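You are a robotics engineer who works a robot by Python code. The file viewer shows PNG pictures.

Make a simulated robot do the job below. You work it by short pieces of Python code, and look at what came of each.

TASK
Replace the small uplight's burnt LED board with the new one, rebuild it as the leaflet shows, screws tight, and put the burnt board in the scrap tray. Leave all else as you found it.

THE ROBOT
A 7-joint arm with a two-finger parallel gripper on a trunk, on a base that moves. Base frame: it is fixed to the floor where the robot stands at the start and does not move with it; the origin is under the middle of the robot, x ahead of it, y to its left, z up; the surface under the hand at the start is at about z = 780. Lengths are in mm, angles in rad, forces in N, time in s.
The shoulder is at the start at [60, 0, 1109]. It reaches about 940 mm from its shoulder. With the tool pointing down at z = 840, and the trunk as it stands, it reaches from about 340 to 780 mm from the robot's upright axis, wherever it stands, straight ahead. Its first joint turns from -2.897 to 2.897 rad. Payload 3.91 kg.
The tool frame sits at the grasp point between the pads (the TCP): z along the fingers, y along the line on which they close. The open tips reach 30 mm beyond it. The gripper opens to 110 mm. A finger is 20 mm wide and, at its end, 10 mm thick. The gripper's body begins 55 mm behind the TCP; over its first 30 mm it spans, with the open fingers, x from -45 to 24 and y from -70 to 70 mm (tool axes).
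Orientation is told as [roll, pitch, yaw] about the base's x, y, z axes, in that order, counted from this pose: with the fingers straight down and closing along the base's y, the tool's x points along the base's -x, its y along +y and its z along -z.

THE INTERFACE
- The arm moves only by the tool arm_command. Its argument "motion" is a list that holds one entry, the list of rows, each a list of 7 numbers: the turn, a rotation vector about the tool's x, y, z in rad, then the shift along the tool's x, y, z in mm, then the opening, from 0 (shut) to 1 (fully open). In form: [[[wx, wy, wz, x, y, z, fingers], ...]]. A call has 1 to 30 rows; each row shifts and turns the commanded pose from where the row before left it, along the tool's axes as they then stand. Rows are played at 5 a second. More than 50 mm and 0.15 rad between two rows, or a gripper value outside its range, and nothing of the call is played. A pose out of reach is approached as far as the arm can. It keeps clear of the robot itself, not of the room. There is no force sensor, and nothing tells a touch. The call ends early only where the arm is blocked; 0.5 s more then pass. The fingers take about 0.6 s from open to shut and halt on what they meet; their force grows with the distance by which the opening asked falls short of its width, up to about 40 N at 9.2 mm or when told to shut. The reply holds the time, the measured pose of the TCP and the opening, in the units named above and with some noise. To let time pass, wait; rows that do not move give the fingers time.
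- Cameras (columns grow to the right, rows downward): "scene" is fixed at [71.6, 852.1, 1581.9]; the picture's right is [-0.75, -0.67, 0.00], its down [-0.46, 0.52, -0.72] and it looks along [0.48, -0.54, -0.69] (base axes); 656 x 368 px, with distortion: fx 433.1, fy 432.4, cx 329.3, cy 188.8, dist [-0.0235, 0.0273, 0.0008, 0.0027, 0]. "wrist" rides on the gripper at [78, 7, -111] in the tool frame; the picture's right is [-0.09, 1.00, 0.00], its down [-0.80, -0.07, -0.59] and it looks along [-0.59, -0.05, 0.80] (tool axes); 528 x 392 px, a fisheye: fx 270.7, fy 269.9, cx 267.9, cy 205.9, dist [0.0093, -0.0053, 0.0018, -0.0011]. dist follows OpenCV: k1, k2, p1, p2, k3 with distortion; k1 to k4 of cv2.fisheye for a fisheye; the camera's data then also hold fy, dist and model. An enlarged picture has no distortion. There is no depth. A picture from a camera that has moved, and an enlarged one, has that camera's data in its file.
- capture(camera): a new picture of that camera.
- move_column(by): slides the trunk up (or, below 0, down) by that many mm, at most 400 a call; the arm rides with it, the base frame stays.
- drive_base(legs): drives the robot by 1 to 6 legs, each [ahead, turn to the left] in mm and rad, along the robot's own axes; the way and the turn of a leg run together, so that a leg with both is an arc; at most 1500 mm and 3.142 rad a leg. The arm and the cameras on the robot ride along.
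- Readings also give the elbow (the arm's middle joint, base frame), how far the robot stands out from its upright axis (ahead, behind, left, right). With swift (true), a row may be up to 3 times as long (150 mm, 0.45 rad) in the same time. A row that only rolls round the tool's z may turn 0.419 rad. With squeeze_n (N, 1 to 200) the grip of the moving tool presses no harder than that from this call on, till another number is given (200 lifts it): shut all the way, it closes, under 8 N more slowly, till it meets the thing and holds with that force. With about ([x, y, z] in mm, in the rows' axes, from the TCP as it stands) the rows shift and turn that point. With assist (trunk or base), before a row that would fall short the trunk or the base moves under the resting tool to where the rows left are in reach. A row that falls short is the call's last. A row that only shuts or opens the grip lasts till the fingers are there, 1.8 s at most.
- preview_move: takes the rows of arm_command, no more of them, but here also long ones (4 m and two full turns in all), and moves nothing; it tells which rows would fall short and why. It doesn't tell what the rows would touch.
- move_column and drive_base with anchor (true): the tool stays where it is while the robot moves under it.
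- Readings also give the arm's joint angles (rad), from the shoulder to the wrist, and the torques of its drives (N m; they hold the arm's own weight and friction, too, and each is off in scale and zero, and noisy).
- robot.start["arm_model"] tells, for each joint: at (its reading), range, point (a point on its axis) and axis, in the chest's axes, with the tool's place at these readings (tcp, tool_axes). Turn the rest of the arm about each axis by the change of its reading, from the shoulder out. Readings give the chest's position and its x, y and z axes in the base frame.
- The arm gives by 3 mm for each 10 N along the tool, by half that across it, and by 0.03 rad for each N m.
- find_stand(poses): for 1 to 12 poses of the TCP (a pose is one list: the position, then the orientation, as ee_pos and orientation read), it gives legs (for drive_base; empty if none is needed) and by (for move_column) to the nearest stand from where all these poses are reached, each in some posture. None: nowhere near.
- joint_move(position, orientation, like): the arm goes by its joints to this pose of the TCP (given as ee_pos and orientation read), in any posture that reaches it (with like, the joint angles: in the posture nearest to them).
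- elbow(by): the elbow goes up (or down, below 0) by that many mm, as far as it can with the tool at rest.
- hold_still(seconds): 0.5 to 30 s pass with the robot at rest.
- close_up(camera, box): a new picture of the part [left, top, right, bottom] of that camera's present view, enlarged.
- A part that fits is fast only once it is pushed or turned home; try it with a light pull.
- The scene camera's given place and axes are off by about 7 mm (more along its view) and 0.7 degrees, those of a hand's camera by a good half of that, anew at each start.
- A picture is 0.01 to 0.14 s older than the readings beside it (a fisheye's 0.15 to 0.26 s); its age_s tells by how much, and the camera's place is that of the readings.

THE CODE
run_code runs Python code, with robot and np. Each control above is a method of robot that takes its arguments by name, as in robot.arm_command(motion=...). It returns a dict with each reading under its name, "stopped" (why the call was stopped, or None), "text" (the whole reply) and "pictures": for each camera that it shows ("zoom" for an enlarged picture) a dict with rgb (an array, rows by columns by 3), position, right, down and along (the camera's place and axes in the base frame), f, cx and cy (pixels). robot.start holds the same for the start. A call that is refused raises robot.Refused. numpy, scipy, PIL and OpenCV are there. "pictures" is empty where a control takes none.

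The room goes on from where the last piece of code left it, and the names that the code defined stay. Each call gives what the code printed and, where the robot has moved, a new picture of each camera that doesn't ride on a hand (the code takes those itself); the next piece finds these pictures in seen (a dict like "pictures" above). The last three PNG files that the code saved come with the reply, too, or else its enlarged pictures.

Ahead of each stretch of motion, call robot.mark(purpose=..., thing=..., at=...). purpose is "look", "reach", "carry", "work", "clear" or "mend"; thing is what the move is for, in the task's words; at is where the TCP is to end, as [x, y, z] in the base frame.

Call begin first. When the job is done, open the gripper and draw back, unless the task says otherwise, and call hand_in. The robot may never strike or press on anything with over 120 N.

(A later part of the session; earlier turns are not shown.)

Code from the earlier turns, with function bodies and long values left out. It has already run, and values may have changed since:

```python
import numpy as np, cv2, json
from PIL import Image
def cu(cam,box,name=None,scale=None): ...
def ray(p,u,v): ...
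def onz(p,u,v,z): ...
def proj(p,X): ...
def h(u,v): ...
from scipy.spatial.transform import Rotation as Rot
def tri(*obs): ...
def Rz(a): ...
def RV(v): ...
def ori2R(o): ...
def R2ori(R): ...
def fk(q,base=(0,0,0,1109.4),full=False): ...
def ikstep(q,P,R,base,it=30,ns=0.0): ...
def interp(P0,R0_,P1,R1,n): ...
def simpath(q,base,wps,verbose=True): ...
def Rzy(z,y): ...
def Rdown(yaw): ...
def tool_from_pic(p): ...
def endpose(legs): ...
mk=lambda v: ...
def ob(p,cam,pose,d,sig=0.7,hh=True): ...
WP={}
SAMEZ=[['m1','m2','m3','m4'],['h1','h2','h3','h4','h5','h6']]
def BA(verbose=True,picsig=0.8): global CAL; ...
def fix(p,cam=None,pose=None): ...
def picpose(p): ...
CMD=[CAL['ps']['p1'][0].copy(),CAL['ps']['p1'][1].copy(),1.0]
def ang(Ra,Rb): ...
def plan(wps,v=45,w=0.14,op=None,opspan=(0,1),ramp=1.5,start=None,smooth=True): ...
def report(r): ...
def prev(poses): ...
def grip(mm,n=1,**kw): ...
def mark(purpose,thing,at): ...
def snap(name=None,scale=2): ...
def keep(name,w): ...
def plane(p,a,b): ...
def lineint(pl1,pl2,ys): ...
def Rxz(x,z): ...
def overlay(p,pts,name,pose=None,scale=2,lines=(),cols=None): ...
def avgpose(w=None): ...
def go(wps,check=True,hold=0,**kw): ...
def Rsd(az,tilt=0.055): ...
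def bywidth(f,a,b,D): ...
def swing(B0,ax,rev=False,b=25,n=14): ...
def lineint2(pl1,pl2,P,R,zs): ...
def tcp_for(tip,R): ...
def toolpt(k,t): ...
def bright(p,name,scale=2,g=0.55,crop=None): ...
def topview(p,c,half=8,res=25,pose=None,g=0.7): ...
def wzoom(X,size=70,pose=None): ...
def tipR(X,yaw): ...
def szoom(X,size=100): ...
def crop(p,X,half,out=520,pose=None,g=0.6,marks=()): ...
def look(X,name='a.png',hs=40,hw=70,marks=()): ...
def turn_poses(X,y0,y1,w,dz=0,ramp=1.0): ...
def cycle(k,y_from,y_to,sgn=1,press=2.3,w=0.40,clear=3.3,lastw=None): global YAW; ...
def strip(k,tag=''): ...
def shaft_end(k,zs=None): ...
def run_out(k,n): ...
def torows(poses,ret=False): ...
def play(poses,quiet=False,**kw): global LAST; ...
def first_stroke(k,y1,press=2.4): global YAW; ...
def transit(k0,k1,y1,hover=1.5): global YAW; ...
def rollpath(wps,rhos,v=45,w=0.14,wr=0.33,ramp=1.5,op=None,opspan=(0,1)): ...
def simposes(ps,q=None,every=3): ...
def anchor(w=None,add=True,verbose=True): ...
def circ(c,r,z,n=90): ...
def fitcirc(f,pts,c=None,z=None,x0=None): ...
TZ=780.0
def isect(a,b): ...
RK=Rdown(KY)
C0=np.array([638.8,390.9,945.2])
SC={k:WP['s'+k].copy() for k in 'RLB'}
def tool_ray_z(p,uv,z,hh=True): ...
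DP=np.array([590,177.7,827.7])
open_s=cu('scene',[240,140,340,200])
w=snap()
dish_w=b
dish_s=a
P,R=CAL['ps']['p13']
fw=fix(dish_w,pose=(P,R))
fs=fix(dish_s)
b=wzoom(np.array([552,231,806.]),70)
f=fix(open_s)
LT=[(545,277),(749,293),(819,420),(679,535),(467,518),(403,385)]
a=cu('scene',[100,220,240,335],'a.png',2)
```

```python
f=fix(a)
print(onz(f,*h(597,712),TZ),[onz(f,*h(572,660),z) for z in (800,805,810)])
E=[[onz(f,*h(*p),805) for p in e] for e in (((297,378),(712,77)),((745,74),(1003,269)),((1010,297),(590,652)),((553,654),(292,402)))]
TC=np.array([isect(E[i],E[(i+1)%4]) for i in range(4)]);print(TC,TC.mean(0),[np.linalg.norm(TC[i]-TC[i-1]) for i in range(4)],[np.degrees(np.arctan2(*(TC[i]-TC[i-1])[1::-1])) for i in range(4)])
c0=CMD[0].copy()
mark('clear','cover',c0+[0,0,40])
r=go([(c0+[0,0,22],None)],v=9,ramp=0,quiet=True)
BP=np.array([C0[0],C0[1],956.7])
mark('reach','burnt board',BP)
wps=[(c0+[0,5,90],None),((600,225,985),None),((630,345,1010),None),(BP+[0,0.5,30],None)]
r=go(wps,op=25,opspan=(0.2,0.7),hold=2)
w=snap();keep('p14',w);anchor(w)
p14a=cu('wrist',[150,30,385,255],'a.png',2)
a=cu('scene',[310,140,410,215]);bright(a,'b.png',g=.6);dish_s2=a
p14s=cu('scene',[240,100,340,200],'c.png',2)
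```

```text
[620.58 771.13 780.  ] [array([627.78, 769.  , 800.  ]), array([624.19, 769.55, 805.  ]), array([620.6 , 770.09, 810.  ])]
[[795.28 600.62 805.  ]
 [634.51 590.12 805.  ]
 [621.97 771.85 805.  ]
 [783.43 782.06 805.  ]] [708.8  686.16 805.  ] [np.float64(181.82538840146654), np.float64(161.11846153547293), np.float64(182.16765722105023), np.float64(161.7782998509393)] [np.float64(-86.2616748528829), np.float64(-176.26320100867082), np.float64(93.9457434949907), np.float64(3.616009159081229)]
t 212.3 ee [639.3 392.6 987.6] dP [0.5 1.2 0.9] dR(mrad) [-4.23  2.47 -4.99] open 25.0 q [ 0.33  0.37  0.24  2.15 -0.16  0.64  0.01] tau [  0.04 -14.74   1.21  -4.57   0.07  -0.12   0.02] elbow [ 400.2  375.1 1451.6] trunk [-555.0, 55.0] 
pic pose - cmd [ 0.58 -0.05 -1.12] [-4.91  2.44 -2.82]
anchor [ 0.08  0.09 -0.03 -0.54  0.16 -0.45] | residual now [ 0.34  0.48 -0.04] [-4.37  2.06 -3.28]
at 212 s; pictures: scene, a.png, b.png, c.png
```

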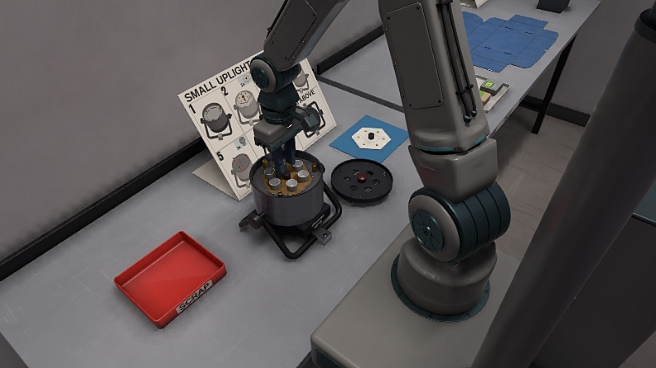

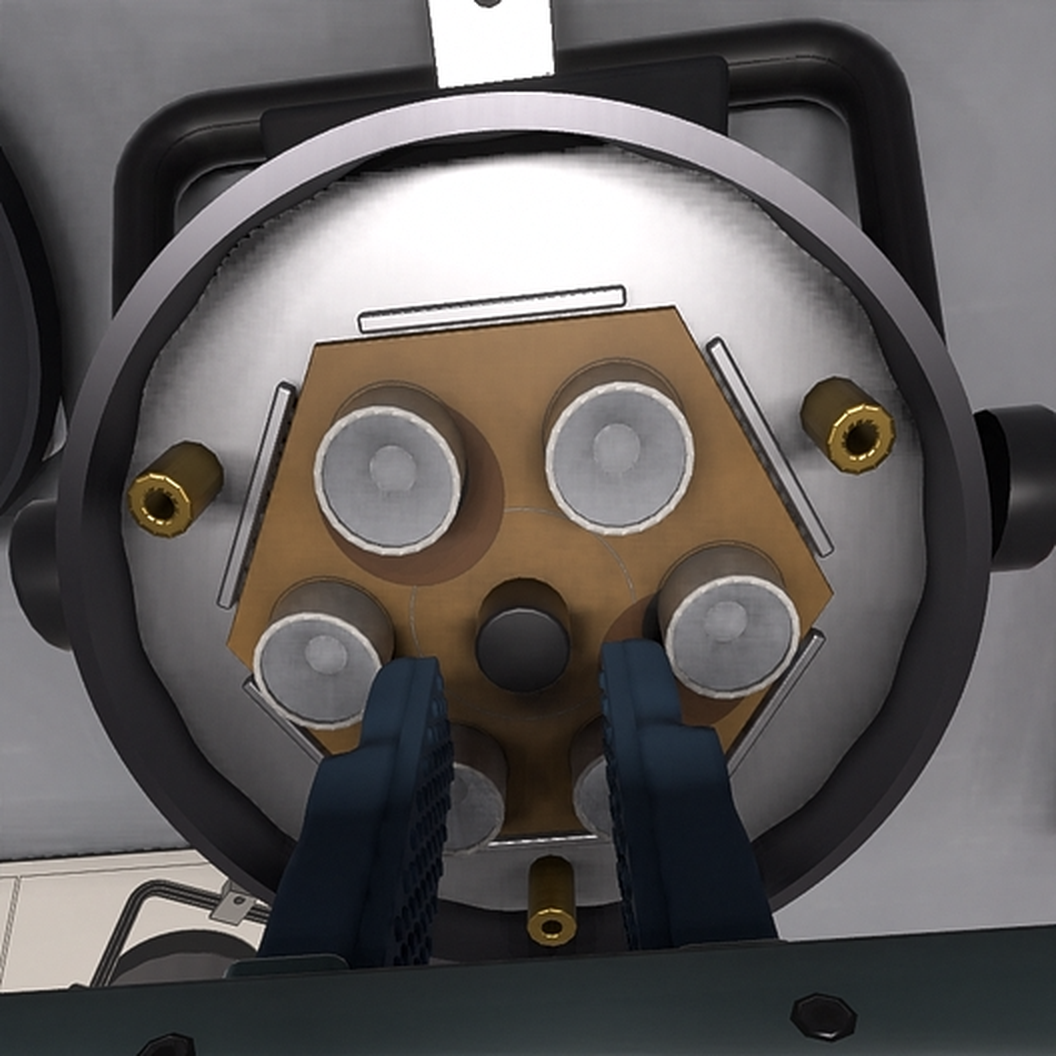

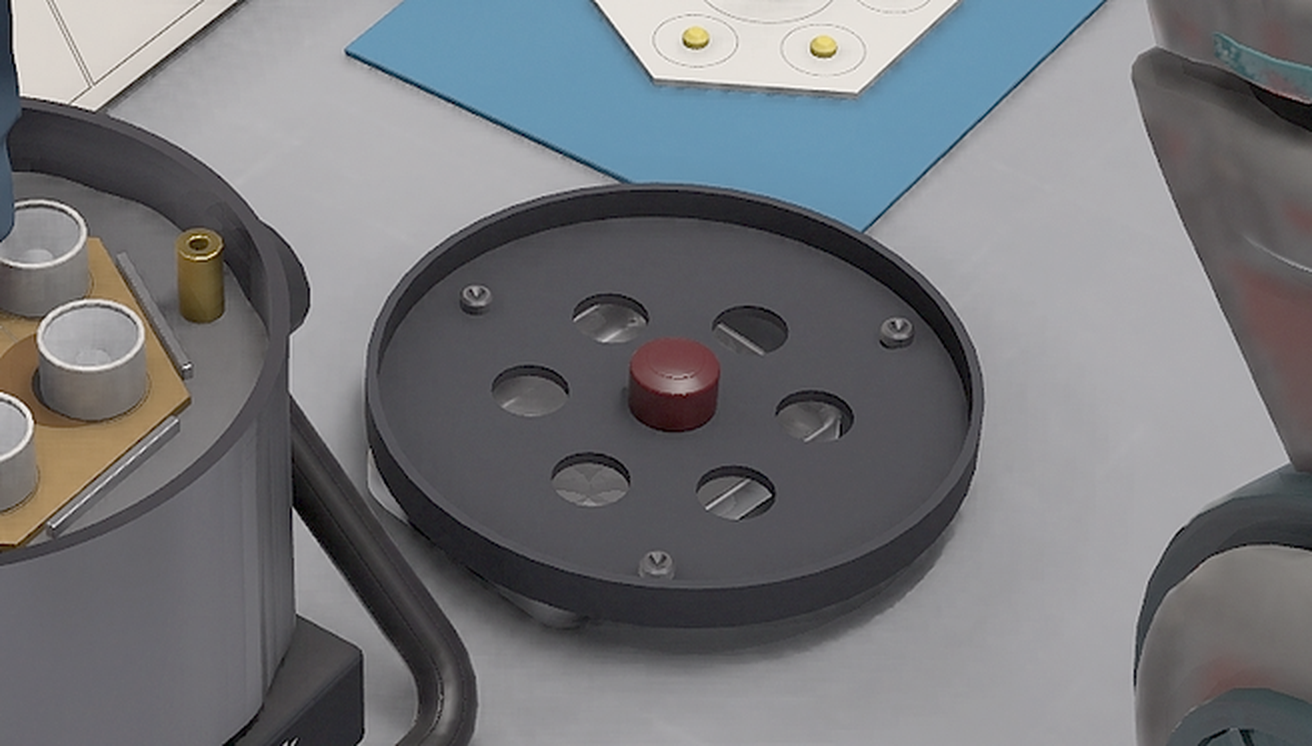

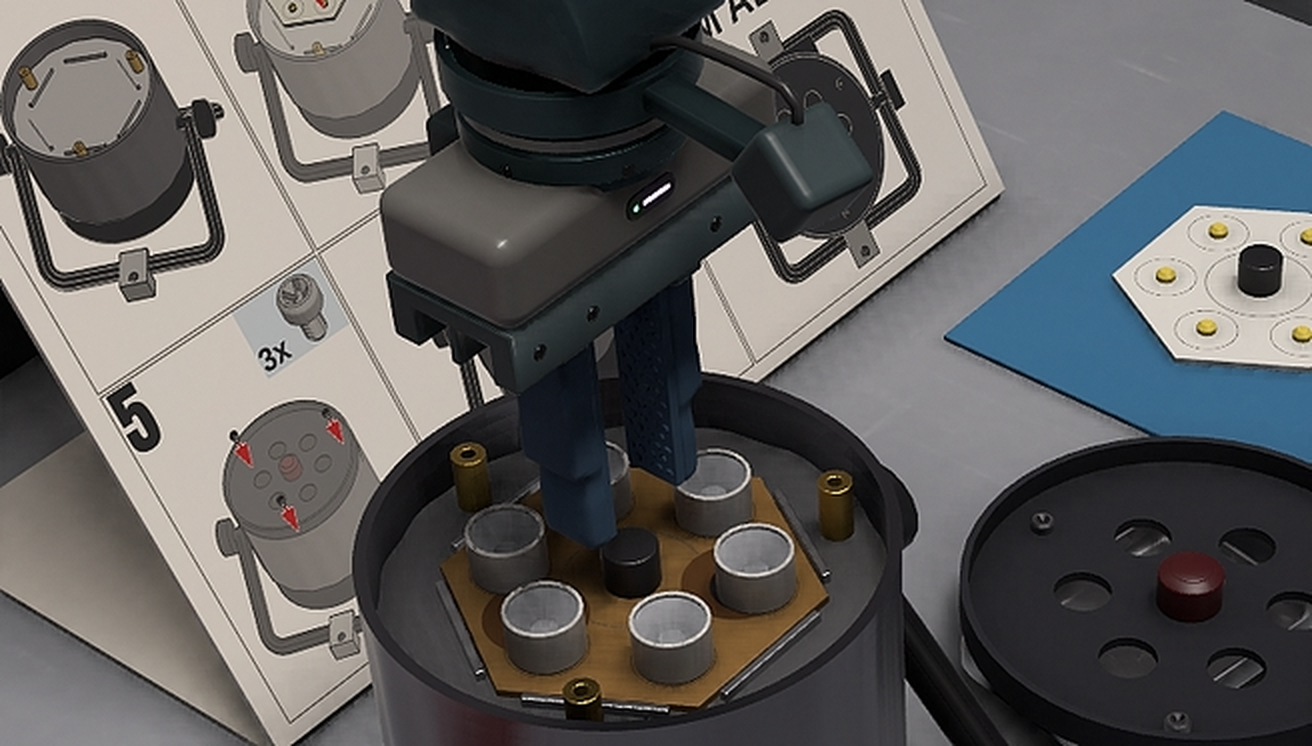

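```python
ob(p14a,'w','p14',dict(pR=(161,504),pL=(862,437),pB=(552,927),b1=(315,344),b2=(674,306),b3=(833,594),b4=(227,648)),0.8)
ob(open_s,'s',None,dict(pB=(342,258),pR=(954,303),pL=(532,652),b1=(942,497),b2=(735,680),b3=(390,655),b4=(828,297)),1.0)
ob(p14s,'s','p14',{'T_a+':(540,352),'T_b+':(593,313),'T_b-':(715,224),'T_led':(636,209)},0.7)
SAMEZ+= [['pB','pL','pR'],['b1','b2','b3','b4']]
BA(False)
for k in ('pB','pL','pR','b1','b2','b3','b4','sB','sL','sR'): print(k,WP[k])
C0=np.r_[np.mean([WP['p'+k] for k in 'RLB'],0)[:2],945.2];print('posts',C0,'board',(WP['b3']+WP['b4'])/2,np.degrees(np.arctan2(*(WP['b3']-WP['b4'])[1::-1])),[np.degrees(np.arctan2(*(WP['p'+k]-C0)[1::-1])) for k in 'BLR'])
P,R=CAL['ps']['p14'];print('true-cmd',P-CMD[0],1000*Rot.from_matrix(R@CMD[1].T).as_rotvec())
K=onz(fix(p14a,pose=(P,R)),*h(523,650),937.4);print('knob',K,(K-P)@R)
tgt=np.array([K[0],K[1],956.5])-(P-CMD[0])*[1,1,0]
r=go([(tgt,RK)],v=12,ramp=0.8,hold=2)
p15a=cu('wrist',[140,50,395,290],'a.png',2)
```

```text
pB [705.05 396.56 940.55]
pL [601.24 444.75 940.56]
pR [611.24 331.13 940.57]
b1 [590.37 356.45 923.05]
b2 [584.92 415.43 923.06]
b3 [634.4  450.37 923.04]
b4 [645.48 330.83 923.05]
sB [704.52 396.72 948.87]
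sL [600.88 444.81 948.9 ]
sR [611.27 331.18 948.89]
posts [639.18 390.81 945.2 ] board [639.94 390.6  923.04] 95.29454871928641 [np.float64(4.9827321810282825), np.float64(125.11682589865704), np.float64(-115.08630149829742)]
true-cmd [ 0.17 -0.03 -0.  ] [-4.55  2.16 -2.72]
knob [639.26 390.69 937.4 ] [-0.19 -0.46 49.23]
t 213.6 ee [639.2 392.4 956.1] dP [ 0.11  1.67 -0.4 ] dR(mrad) [ 1.27 -2.9   2.  ] open 25.0 q [ 0.32  0.43  0.23  2.17 -0.18  0.55  0.02] tau [  0.03 -15.04   0.59  -4.65  -0.07  -0.06   0.02] elbow [ 420.8  371.7 1440. ] trunk [-555.0, 55.0]
at 214 s; pictures: scene, a.png
```

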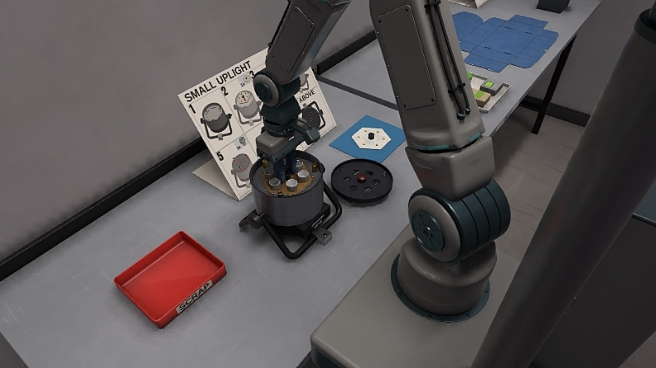

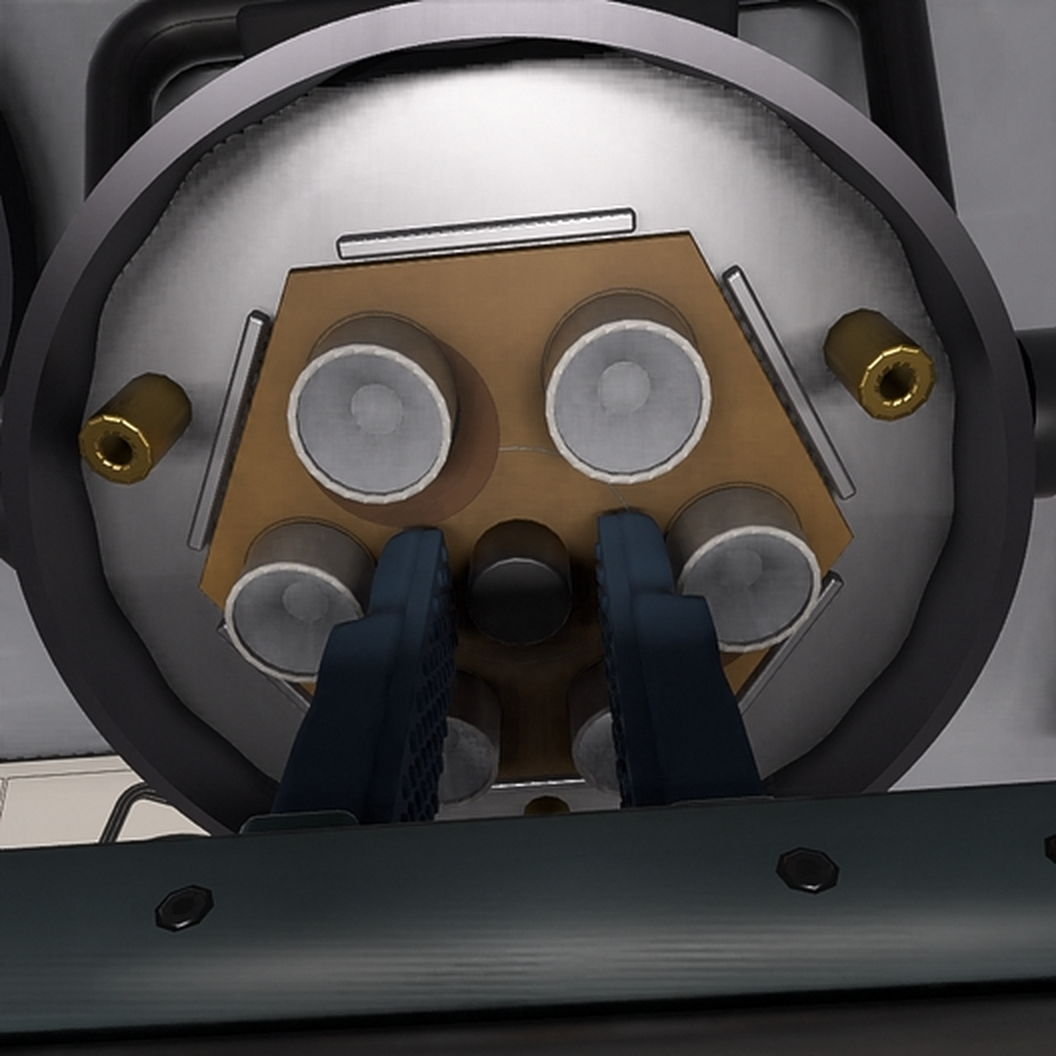

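```python
w=snap();keep('p15',w)
ob(p15a,'w','p15',dict(pR=(115,449),pL=(897,383),b1=(290,269),b2=(692,232),b3=(854,537),b4=(199,587)),0.8)
r=grip(0,squeeze_n=18);BOARD_CMD=(CMD[0].copy(),CMD[1].copy())
mark('carry','burnt board',CMD[0]+[0,0,10])
r=go([(CMD[0]+[0,0,10],None)],v=3,ramp=1,hold=1)
a=cu('scene',[240,140,340,200]);bright(a,'a.png',g=.7)
b=cu('wrist',[140,50,395,290],'b.png',2)
```

```text
pic pose - cmd [0.67 0.58 0.68] [ 1.48 -2.93  1.65]
t 214.5 ee [639.2 391.4 956.7] dP [0.11 0.67 0.2 ] dR(mrad) [ 1.27 -2.9   2.  ] open 16.7 q [ 0.33  0.43  0.23  2.17 -0.18  0.56  0.02] tau [ -0.37 -14.93   1.    -4.22   0.04  -0.18   0.03] elbow [ 422.5  374.  1442.3] trunk [-555.0, 55.0] 
t 215.8 ee [638.6 393.5 968.2] dP [-0.49  2.77  1.7 ] dR(mrad) [ 1.27 -2.9   2.  ] open 16.7 q [ 0.33  0.41  0.24  2.16 -0.17  0.58  0.01] tau [ -0.52 -15.25   1.02  -5.23   0.02   0.08   0.05] elbow [ 414.2  372.2 1444.3] trunk [-555.0, 55.0]
at 216 s; pictures: scene, a.png, b.png
```

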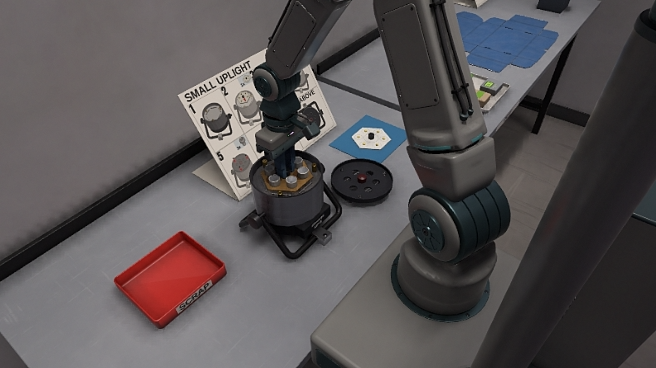

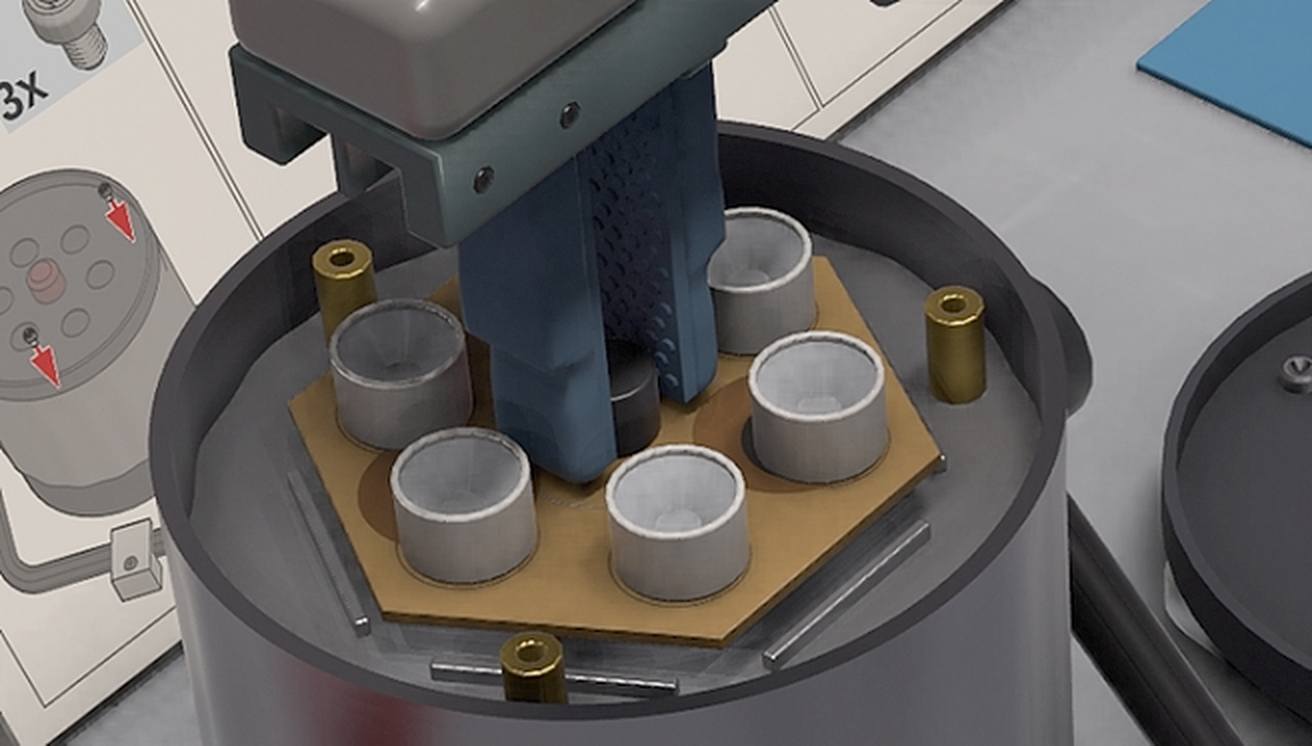

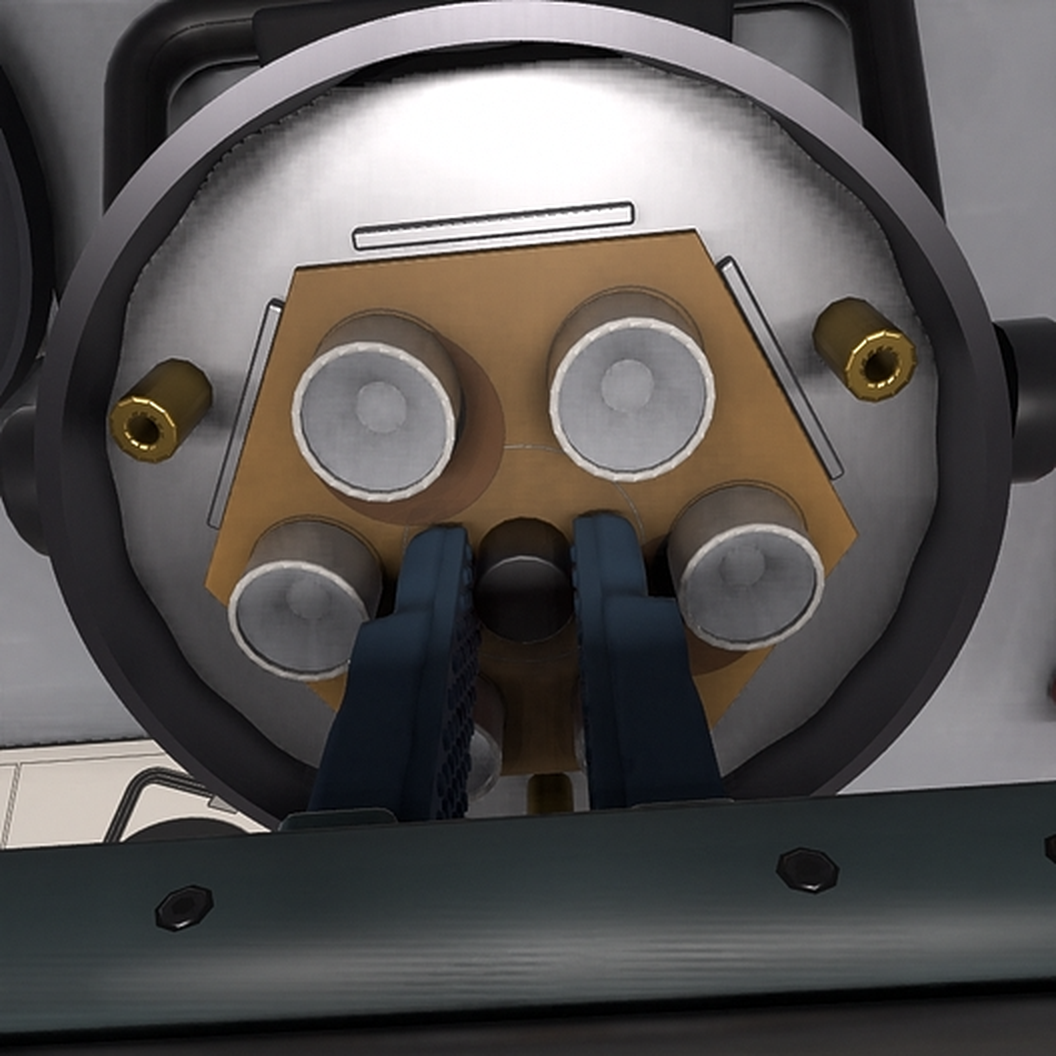

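```python
SP_=np.array([707.5,685.0,818.3]);c0=CMD[0].copy()
mark('carry','burnt board',SP_)
wps=[(c0+[0,0,28],None),((655,470,1002),None),((692,630,975),None),((SP_[0],SP_[1],900),None),(SP_+[0,0,14],None)]
r=go(wps,v=30,ramp=3,quiet=True)
r=go([(SP_,None)],v=4.5,ramp=0.5,hold=1)
w=snap('a.png');a=cu('scene',[115,215,235,325],'b.png',2)
empty_s=cu('scene',[240,140,340,200],'c.png',2)
```

```text
t 220.9 ee [708.8 686.3 820.6] dP [1.3 1.3 2.3] dR(mrad) [ 1.36 -3.89  2.  ] open 16.7 q [-0.31  0.95  0.19  1.64 -0.3   0.57  0.66] tau [ -1.21 -20.39   1.29  -4.04  -0.03  -0.26   0.11] elbow [ 534.4  543.8 1301. ] trunk [-555.0, 55.0]
at 221 s; pictures: scene, a.png, b.png, c.png
```

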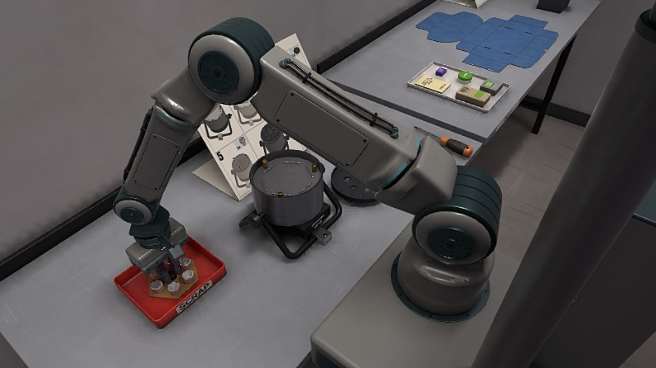

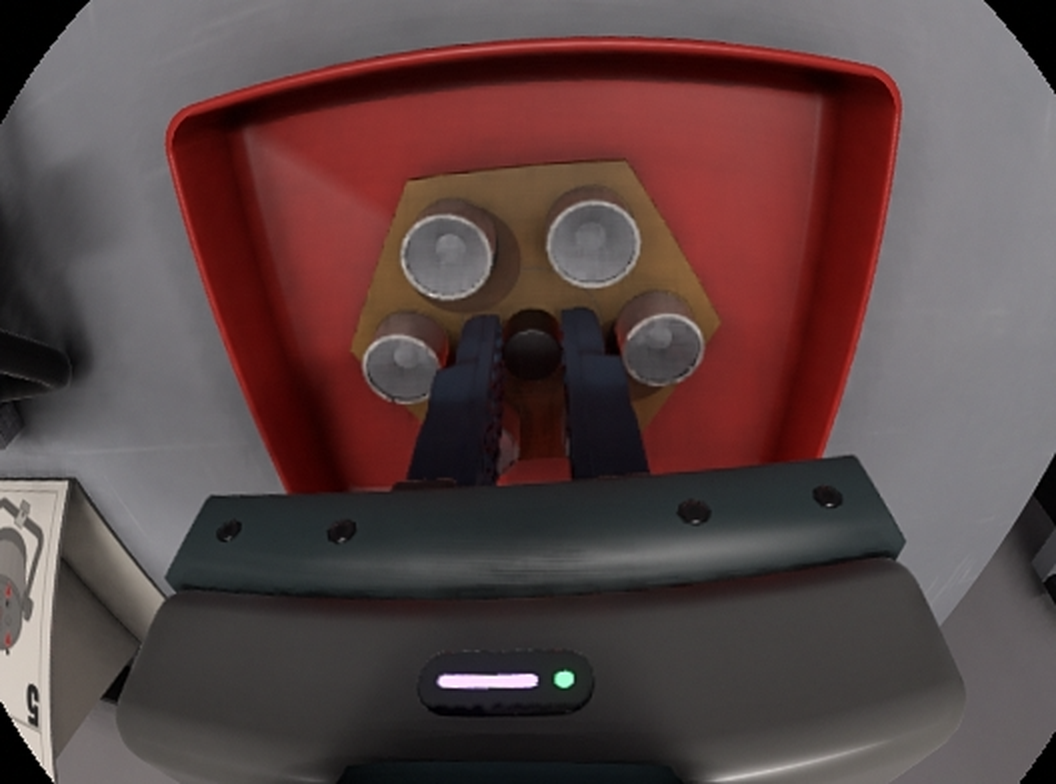

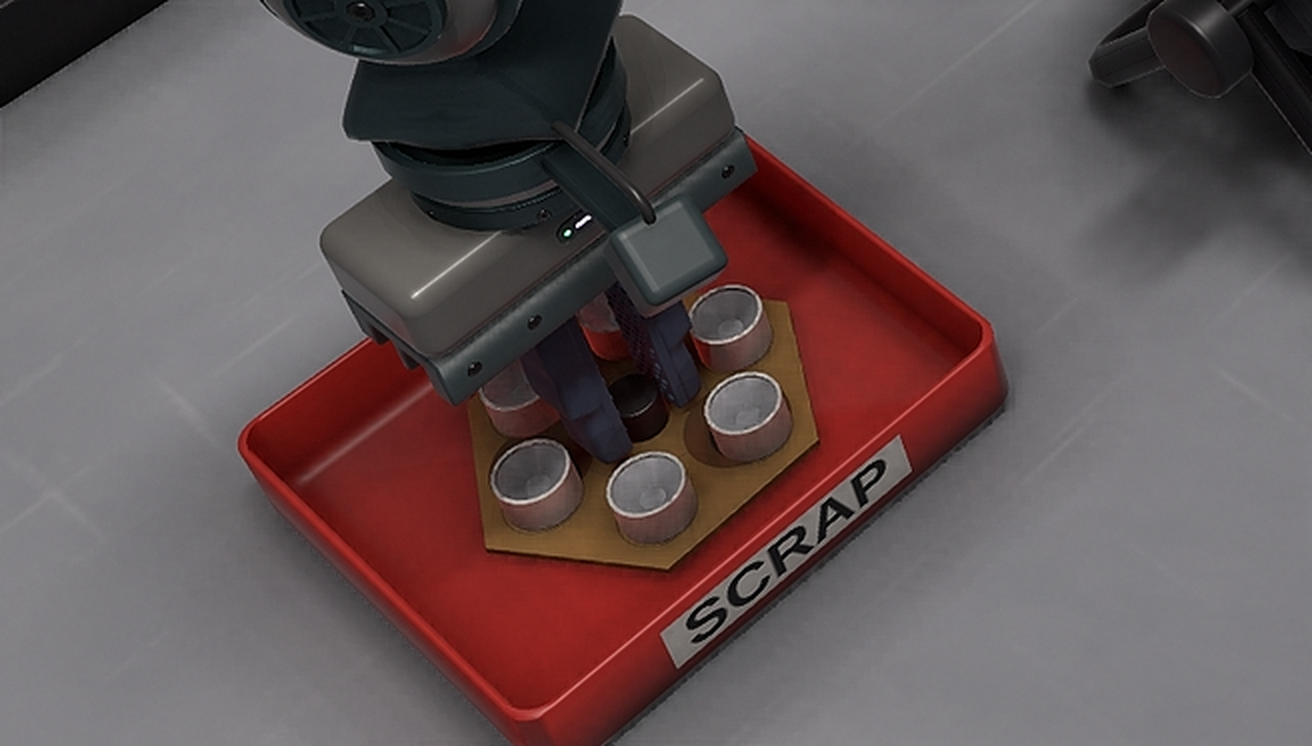

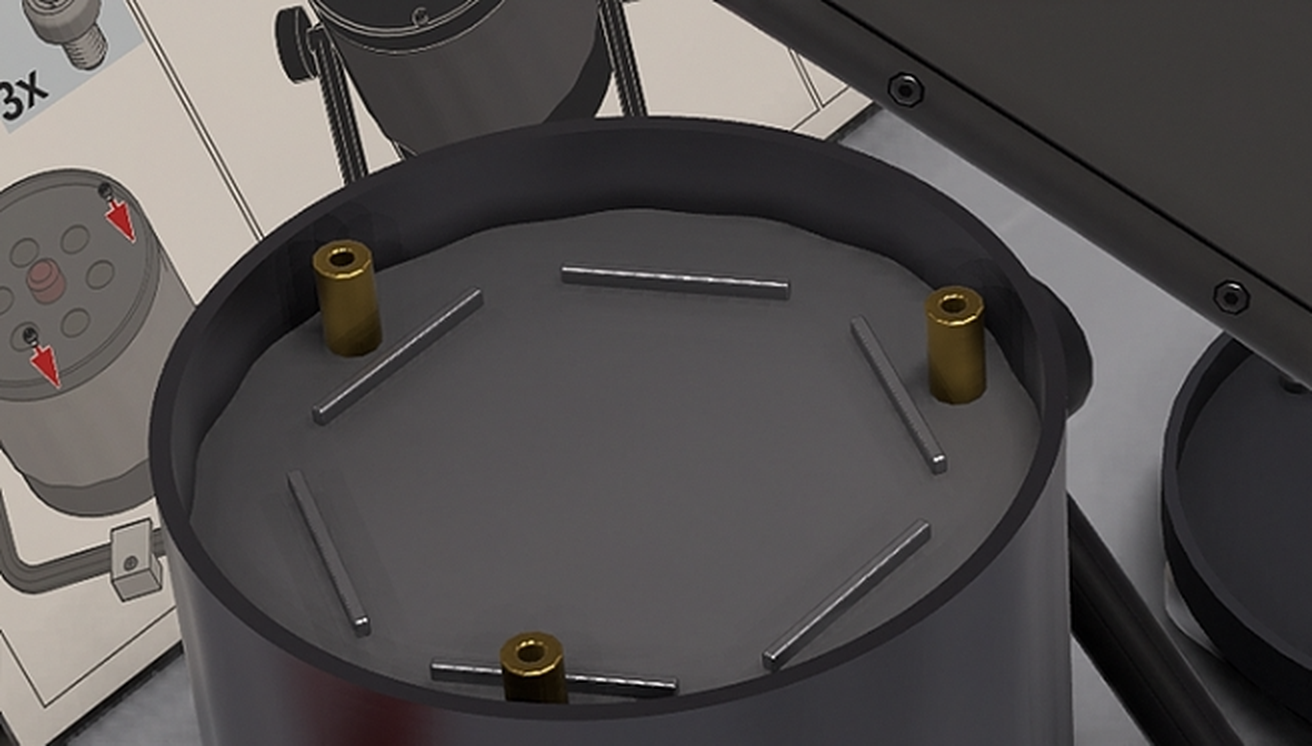

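```python
keep('p16',w);ob(a,'s','p16',{'T_a+':(475,369),'T_b+':(534,322),'T_a-':(728,171),'T_led':(568,233)},0.7)
c0=CMD[0].copy()
mark('clear','burnt board',c0+[0,0,30])
r=play([(c0+[0,0,1],CMD[1],21/110),(c0+[0,0,1.5],CMD[1],25/110),(c0+[0,0,2],CMD[1],25/110)],quiet=True)
r=go([(c0+[0,0,24],None)],v=9,ramp=0,quiet=True)
NB=np.mean([WP['h%d'%i] for i in range(1,7)],0);print(NB)
NP_=np.array([NB[0],NB[1],818.7])
mark('reach','new board',NP_)
wps=[(c0+[0,-5,90],None),((685,580,985),None),((670,390,1012),None),((685,130,965),None),((NB[0],NB[1]+5,885),None),(NP_+[0,0,28],None)]
r=go(wps,op=32,opspan=(.2,.6),hold=2)
w=snap();keep('p17',w);anchor(w)
p17a=cu('wrist',[160,50,375,255],'a.png',2)
tray_s=cu('scene',[125,235,225,315],'b.png',2)
p17s=cu('scene',[320,60,420,165],'c.png',2)
```

```text
pic pose - cmd [0.43 1.21 2.24] [ 0.64 -6.29  1.57]
[700.55  -0.41 785.38]
t 228.5 ee [700.3  -0.5 848.5] dP [-0.25 -0.09  1.8 ] dR(mrad) [ 4.16 -1.63 -1.  ] open 32.3 q [ 0.89  1.04  0.16  1.31 -0.18  0.81 -0.7 ] tau [ -0.41 -24.88   0.88  -5.44  -0.05  -0.1    0.07] elbow [ 474.2  162.6 1267.9] trunk [-555.0, 55.0] 
pic pose - cmd [-0.41 -0.12  1.02] [ 2.96 -0.92  0.27]
anchor [-0.05 -0.02  0.2   0.11 -0.22 -0.15] | residual now [-0.27 -0.09  1.21] [ 3.58 -0.64 -0.58]
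at 228 s; pictures: scene, a.png, b.png, c.png
```

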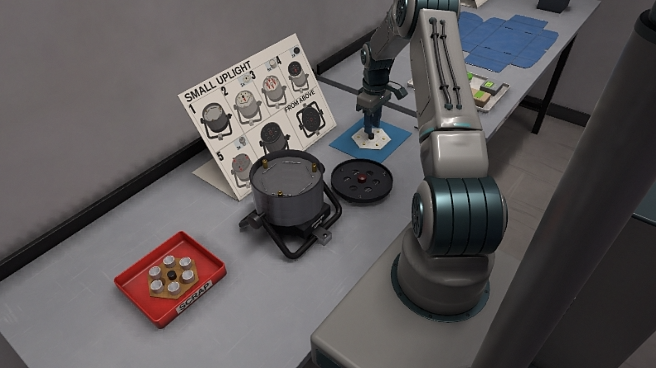

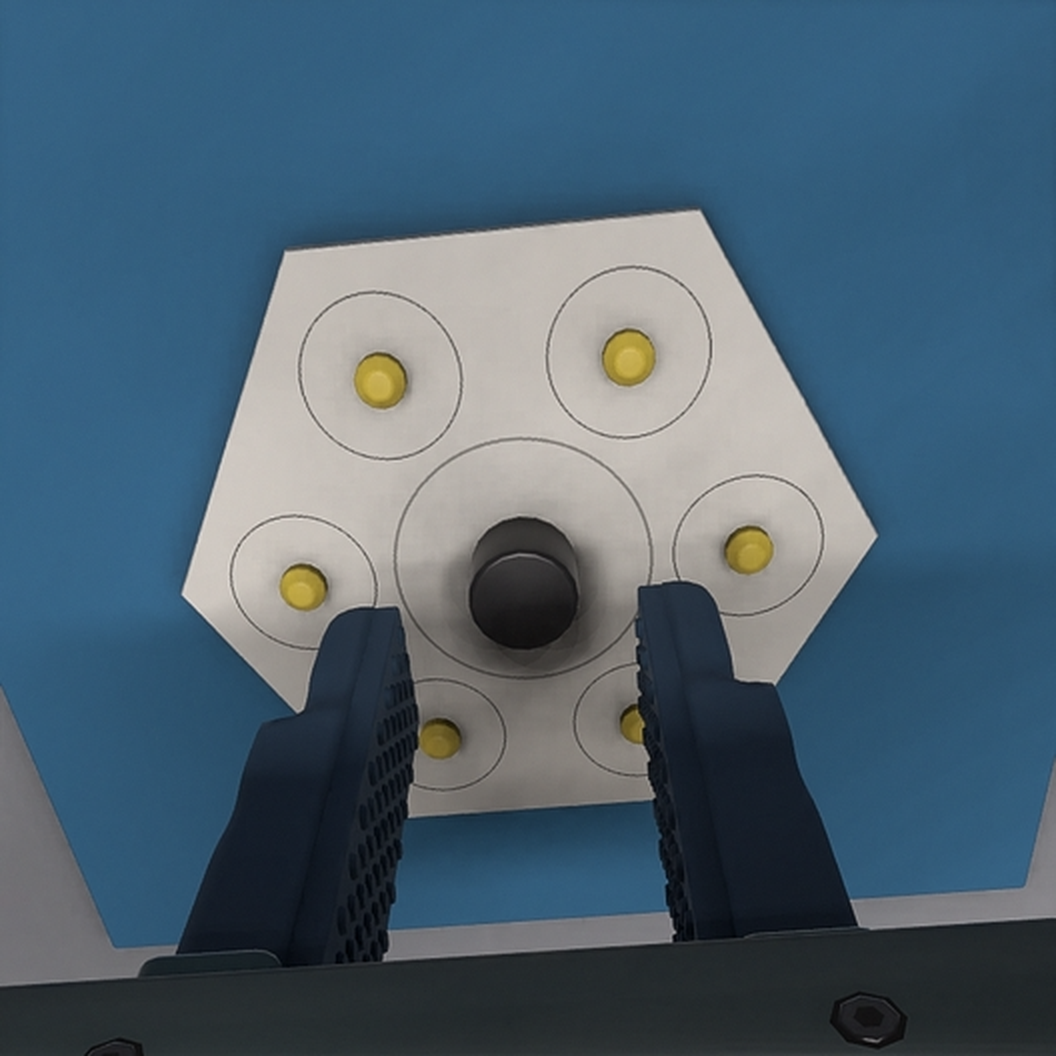

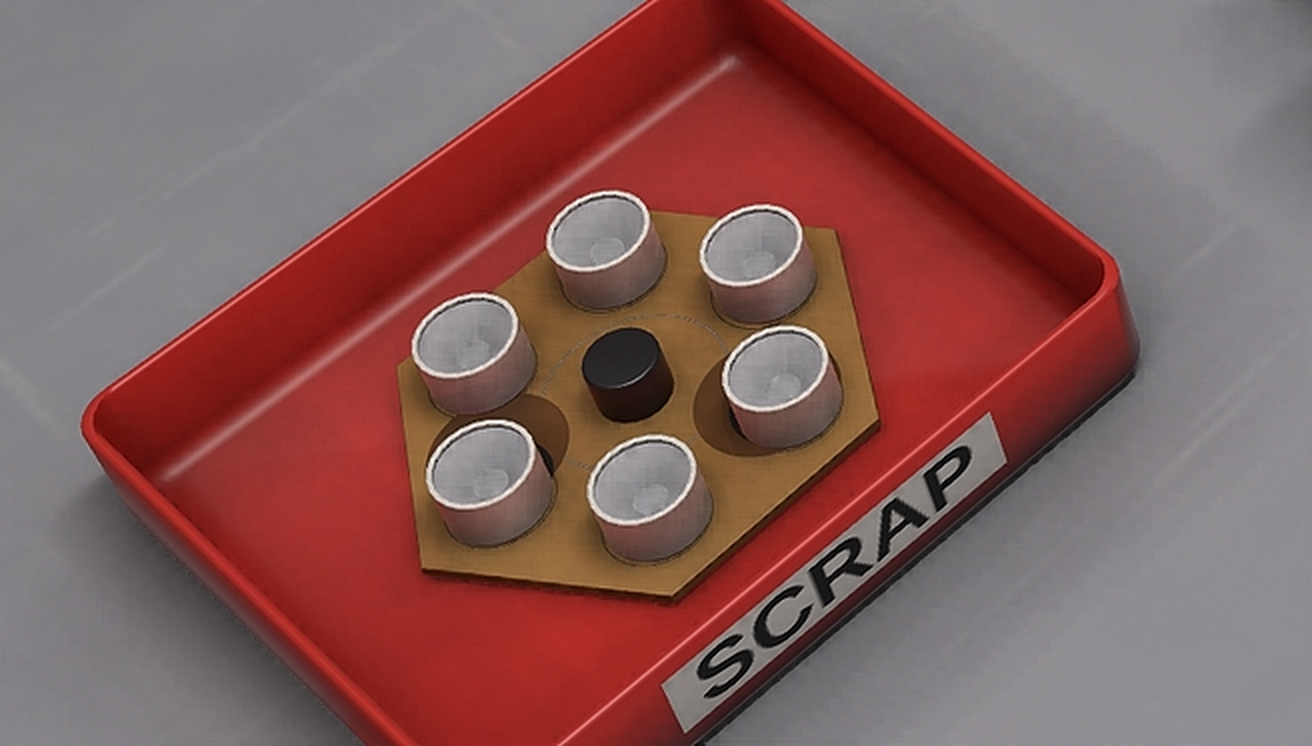

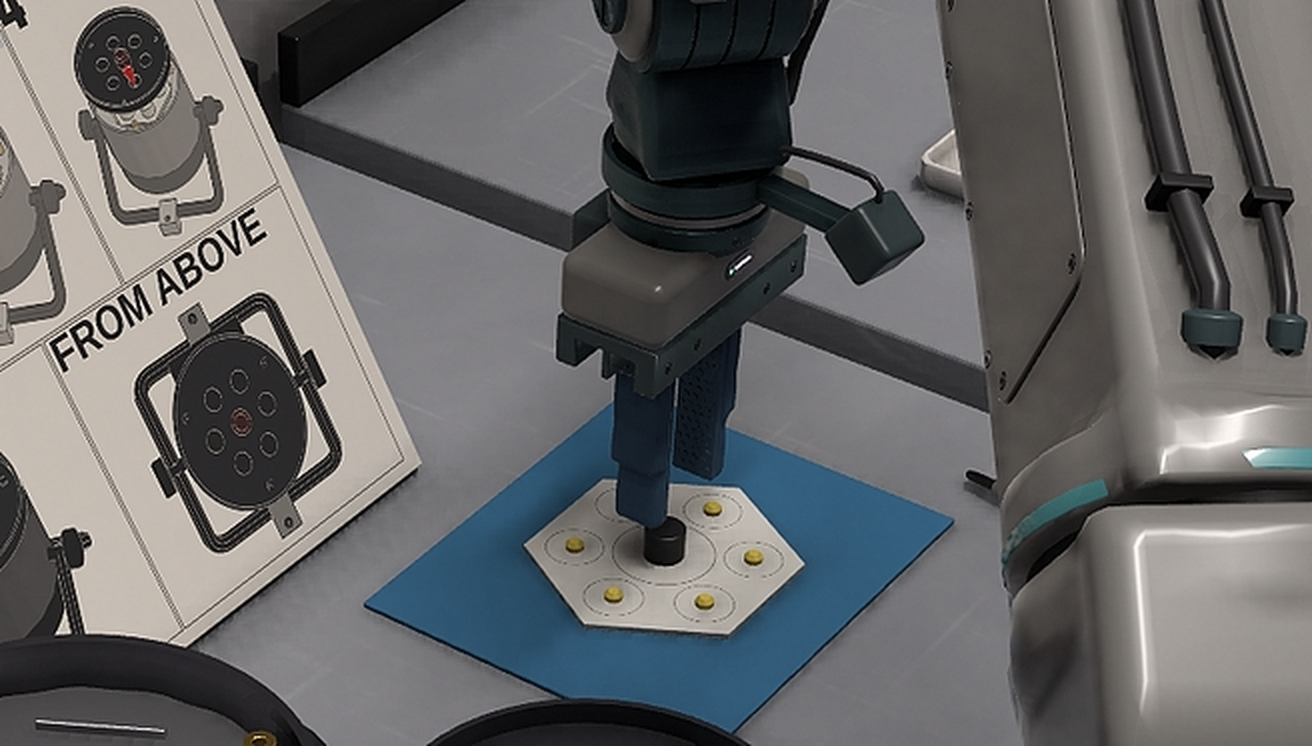

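```python
ob(p17a,'w','p17',dict(h3=(285,251),h4=(701,210),h5=(878,535),h2=(181,595),m1=(115,948),m4=(1026,886)),0.8)
ob(p17s,'s','p17',{'T_a+':(669,370),'T_b+':(697,345),'T_b-':(767,288),'T_a-':(794,266),'T_led':(731,271)},0.7)
BA(False);P,R=CAL['ps']['p17'];print('true-cmd',P-CMD[0],1000*Rot.from_matrix(R@CMD[1].T).as_rotvec())
NB=np.mean([WP['h%d'%i] for i in range(1,7)],0);K=onz(fix(p17a,pose=(P,R)),*h(524,601),NB[2]+14.2);print(NB,K,(K-P)@R)
tgt=np.array([NB[0],NB[1],NB[2]+33.2])-(P-CMD[0])*[1,1,0.7]
r=go([(tgt,RV([-0.002,0,0])@RK)],v=12,ramp=0.8,op=27,hold=1)
r=grip(0,squeeze_n=18)
w=snap();keep('p18',w)
p18a=cu('wrist',[140,50,395,290],'a.png',2)
```

```text
true-cmd [-0.93  0.    1.35] [ 3.29 -0.39 -0.2 ]
[700.81  -0.46 785.2 ] [700.4   -0.37 799.4 ] [-0.78 -0.18 48.86]
t 230.0 ee [701.3  -0.5 818.3] dP [-0.45 -0.03  0.85] dR(mrad) [ 5.98  0.36 -1.  ] open 27.6 q [ 0.89  1.1   0.15  1.28 -0.19  0.78 -0.7 ] tau [ -0.23 -24.77   0.98  -5.71  -0.03  -0.03   0.04] elbow [ 482.3  158.8 1250.8] trunk [-555.0, 55.0] 
t 231.1 ee [701.4  -0.6 818.4] dP [-0.35 -0.13  0.95] dR(mrad) [ 5.98  0.36 -1.  ] open 17.0 q [ 0.89  1.1   0.15  1.28 -0.19  0.78 -0.7 ] tau [ -0.15 -25.18   0.92  -5.32  -0.02  -0.15   0.03] elbow [ 481.3  158.6 1247.2] trunk [-555.0, 55.0] 
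pic pose - cmd [-0.12  0.38  1.41] [ 8.23 -0.16 -0.27]
at 231 s; pictures: scene, a.png
```

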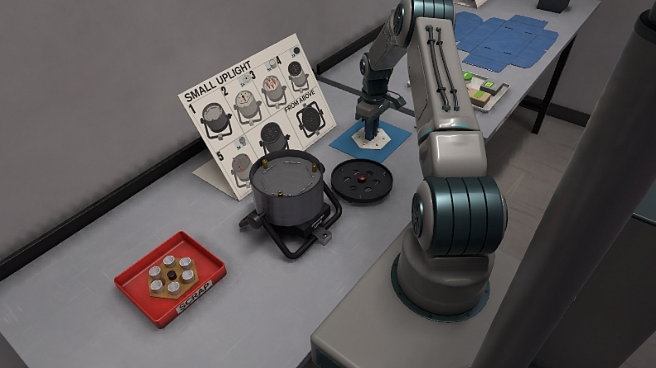

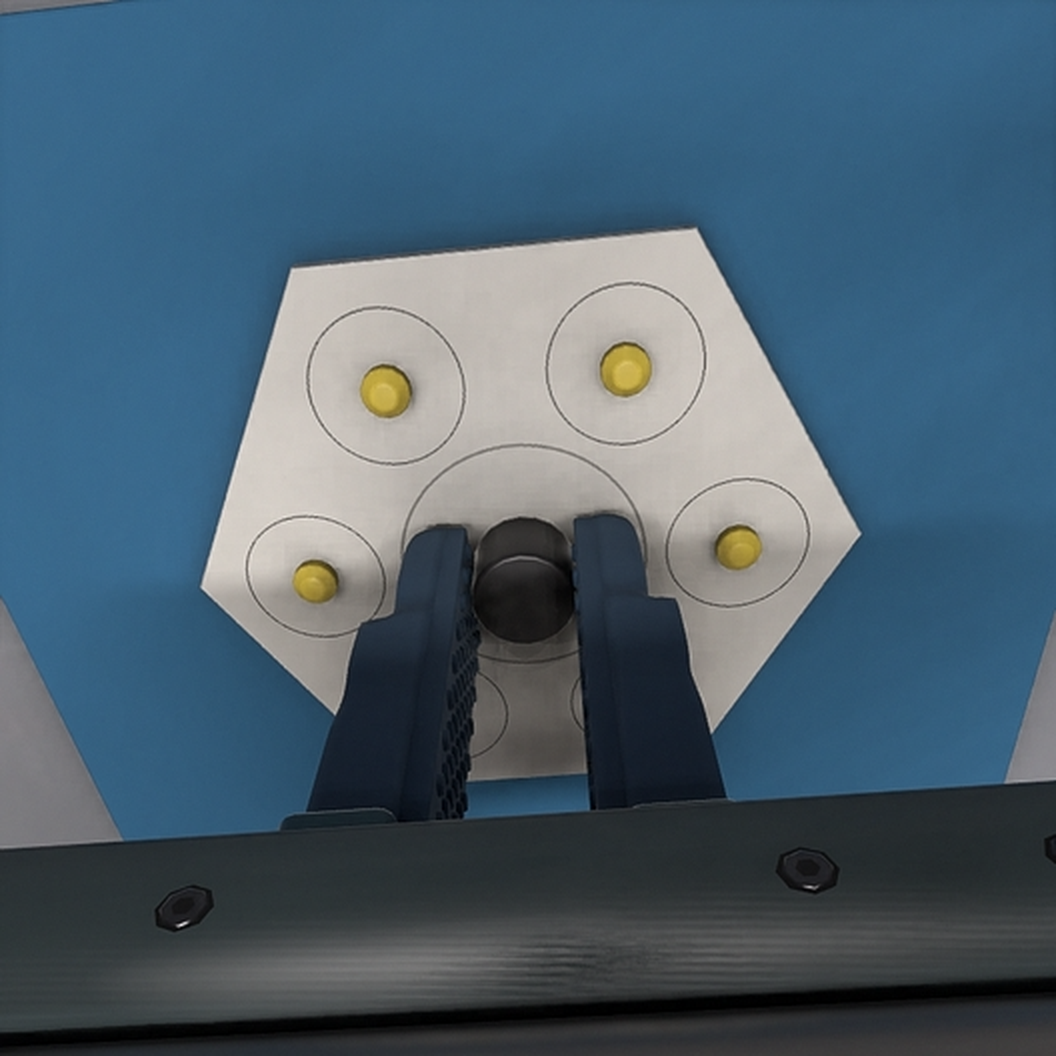

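```python
c0=CMD[0].copy();BC=BOARD_CMD[0]+[0.2,0.4,0]
mark('carry','new board',BC)
wps=[(c0+[0,0,35],None),((690,60,930),RK),((660,250,1003),RK),((BC[0],BC[1]-12,1000),RK),(BC+[0,0,28],RK),(BC+[0,0,10],RK)]
r=go(wps,v=36,ramp=2.5,hold=2)
w=snap();keep('p19',w)
p19a=cu('wrist',[140,50,395,290],'a.png',2)
p19s=cu('scene',[240,140,340,200],'b.png',2)
```

```text
t 235.0 ee [637.7 391.7 969.1] dP [-1.59  0.57  2.6 ] dR(mrad) [ 4.98  0.45 -1.  ] open 17.0 q [ 0.35  0.41  0.25  2.16 -0.17  0.59  0.01] tau [  0.02 -15.6    0.95  -4.64   0.01  -0.06  -0.01] elbow [ 412.3  374.5 1443. ] trunk [-555.0, 55.0] 
pic pose - cmd [-1.92  0.15  3.26] [ 5.58 -1.44  1.43]
at 235 s; pictures: scene, a.png, b.png
```

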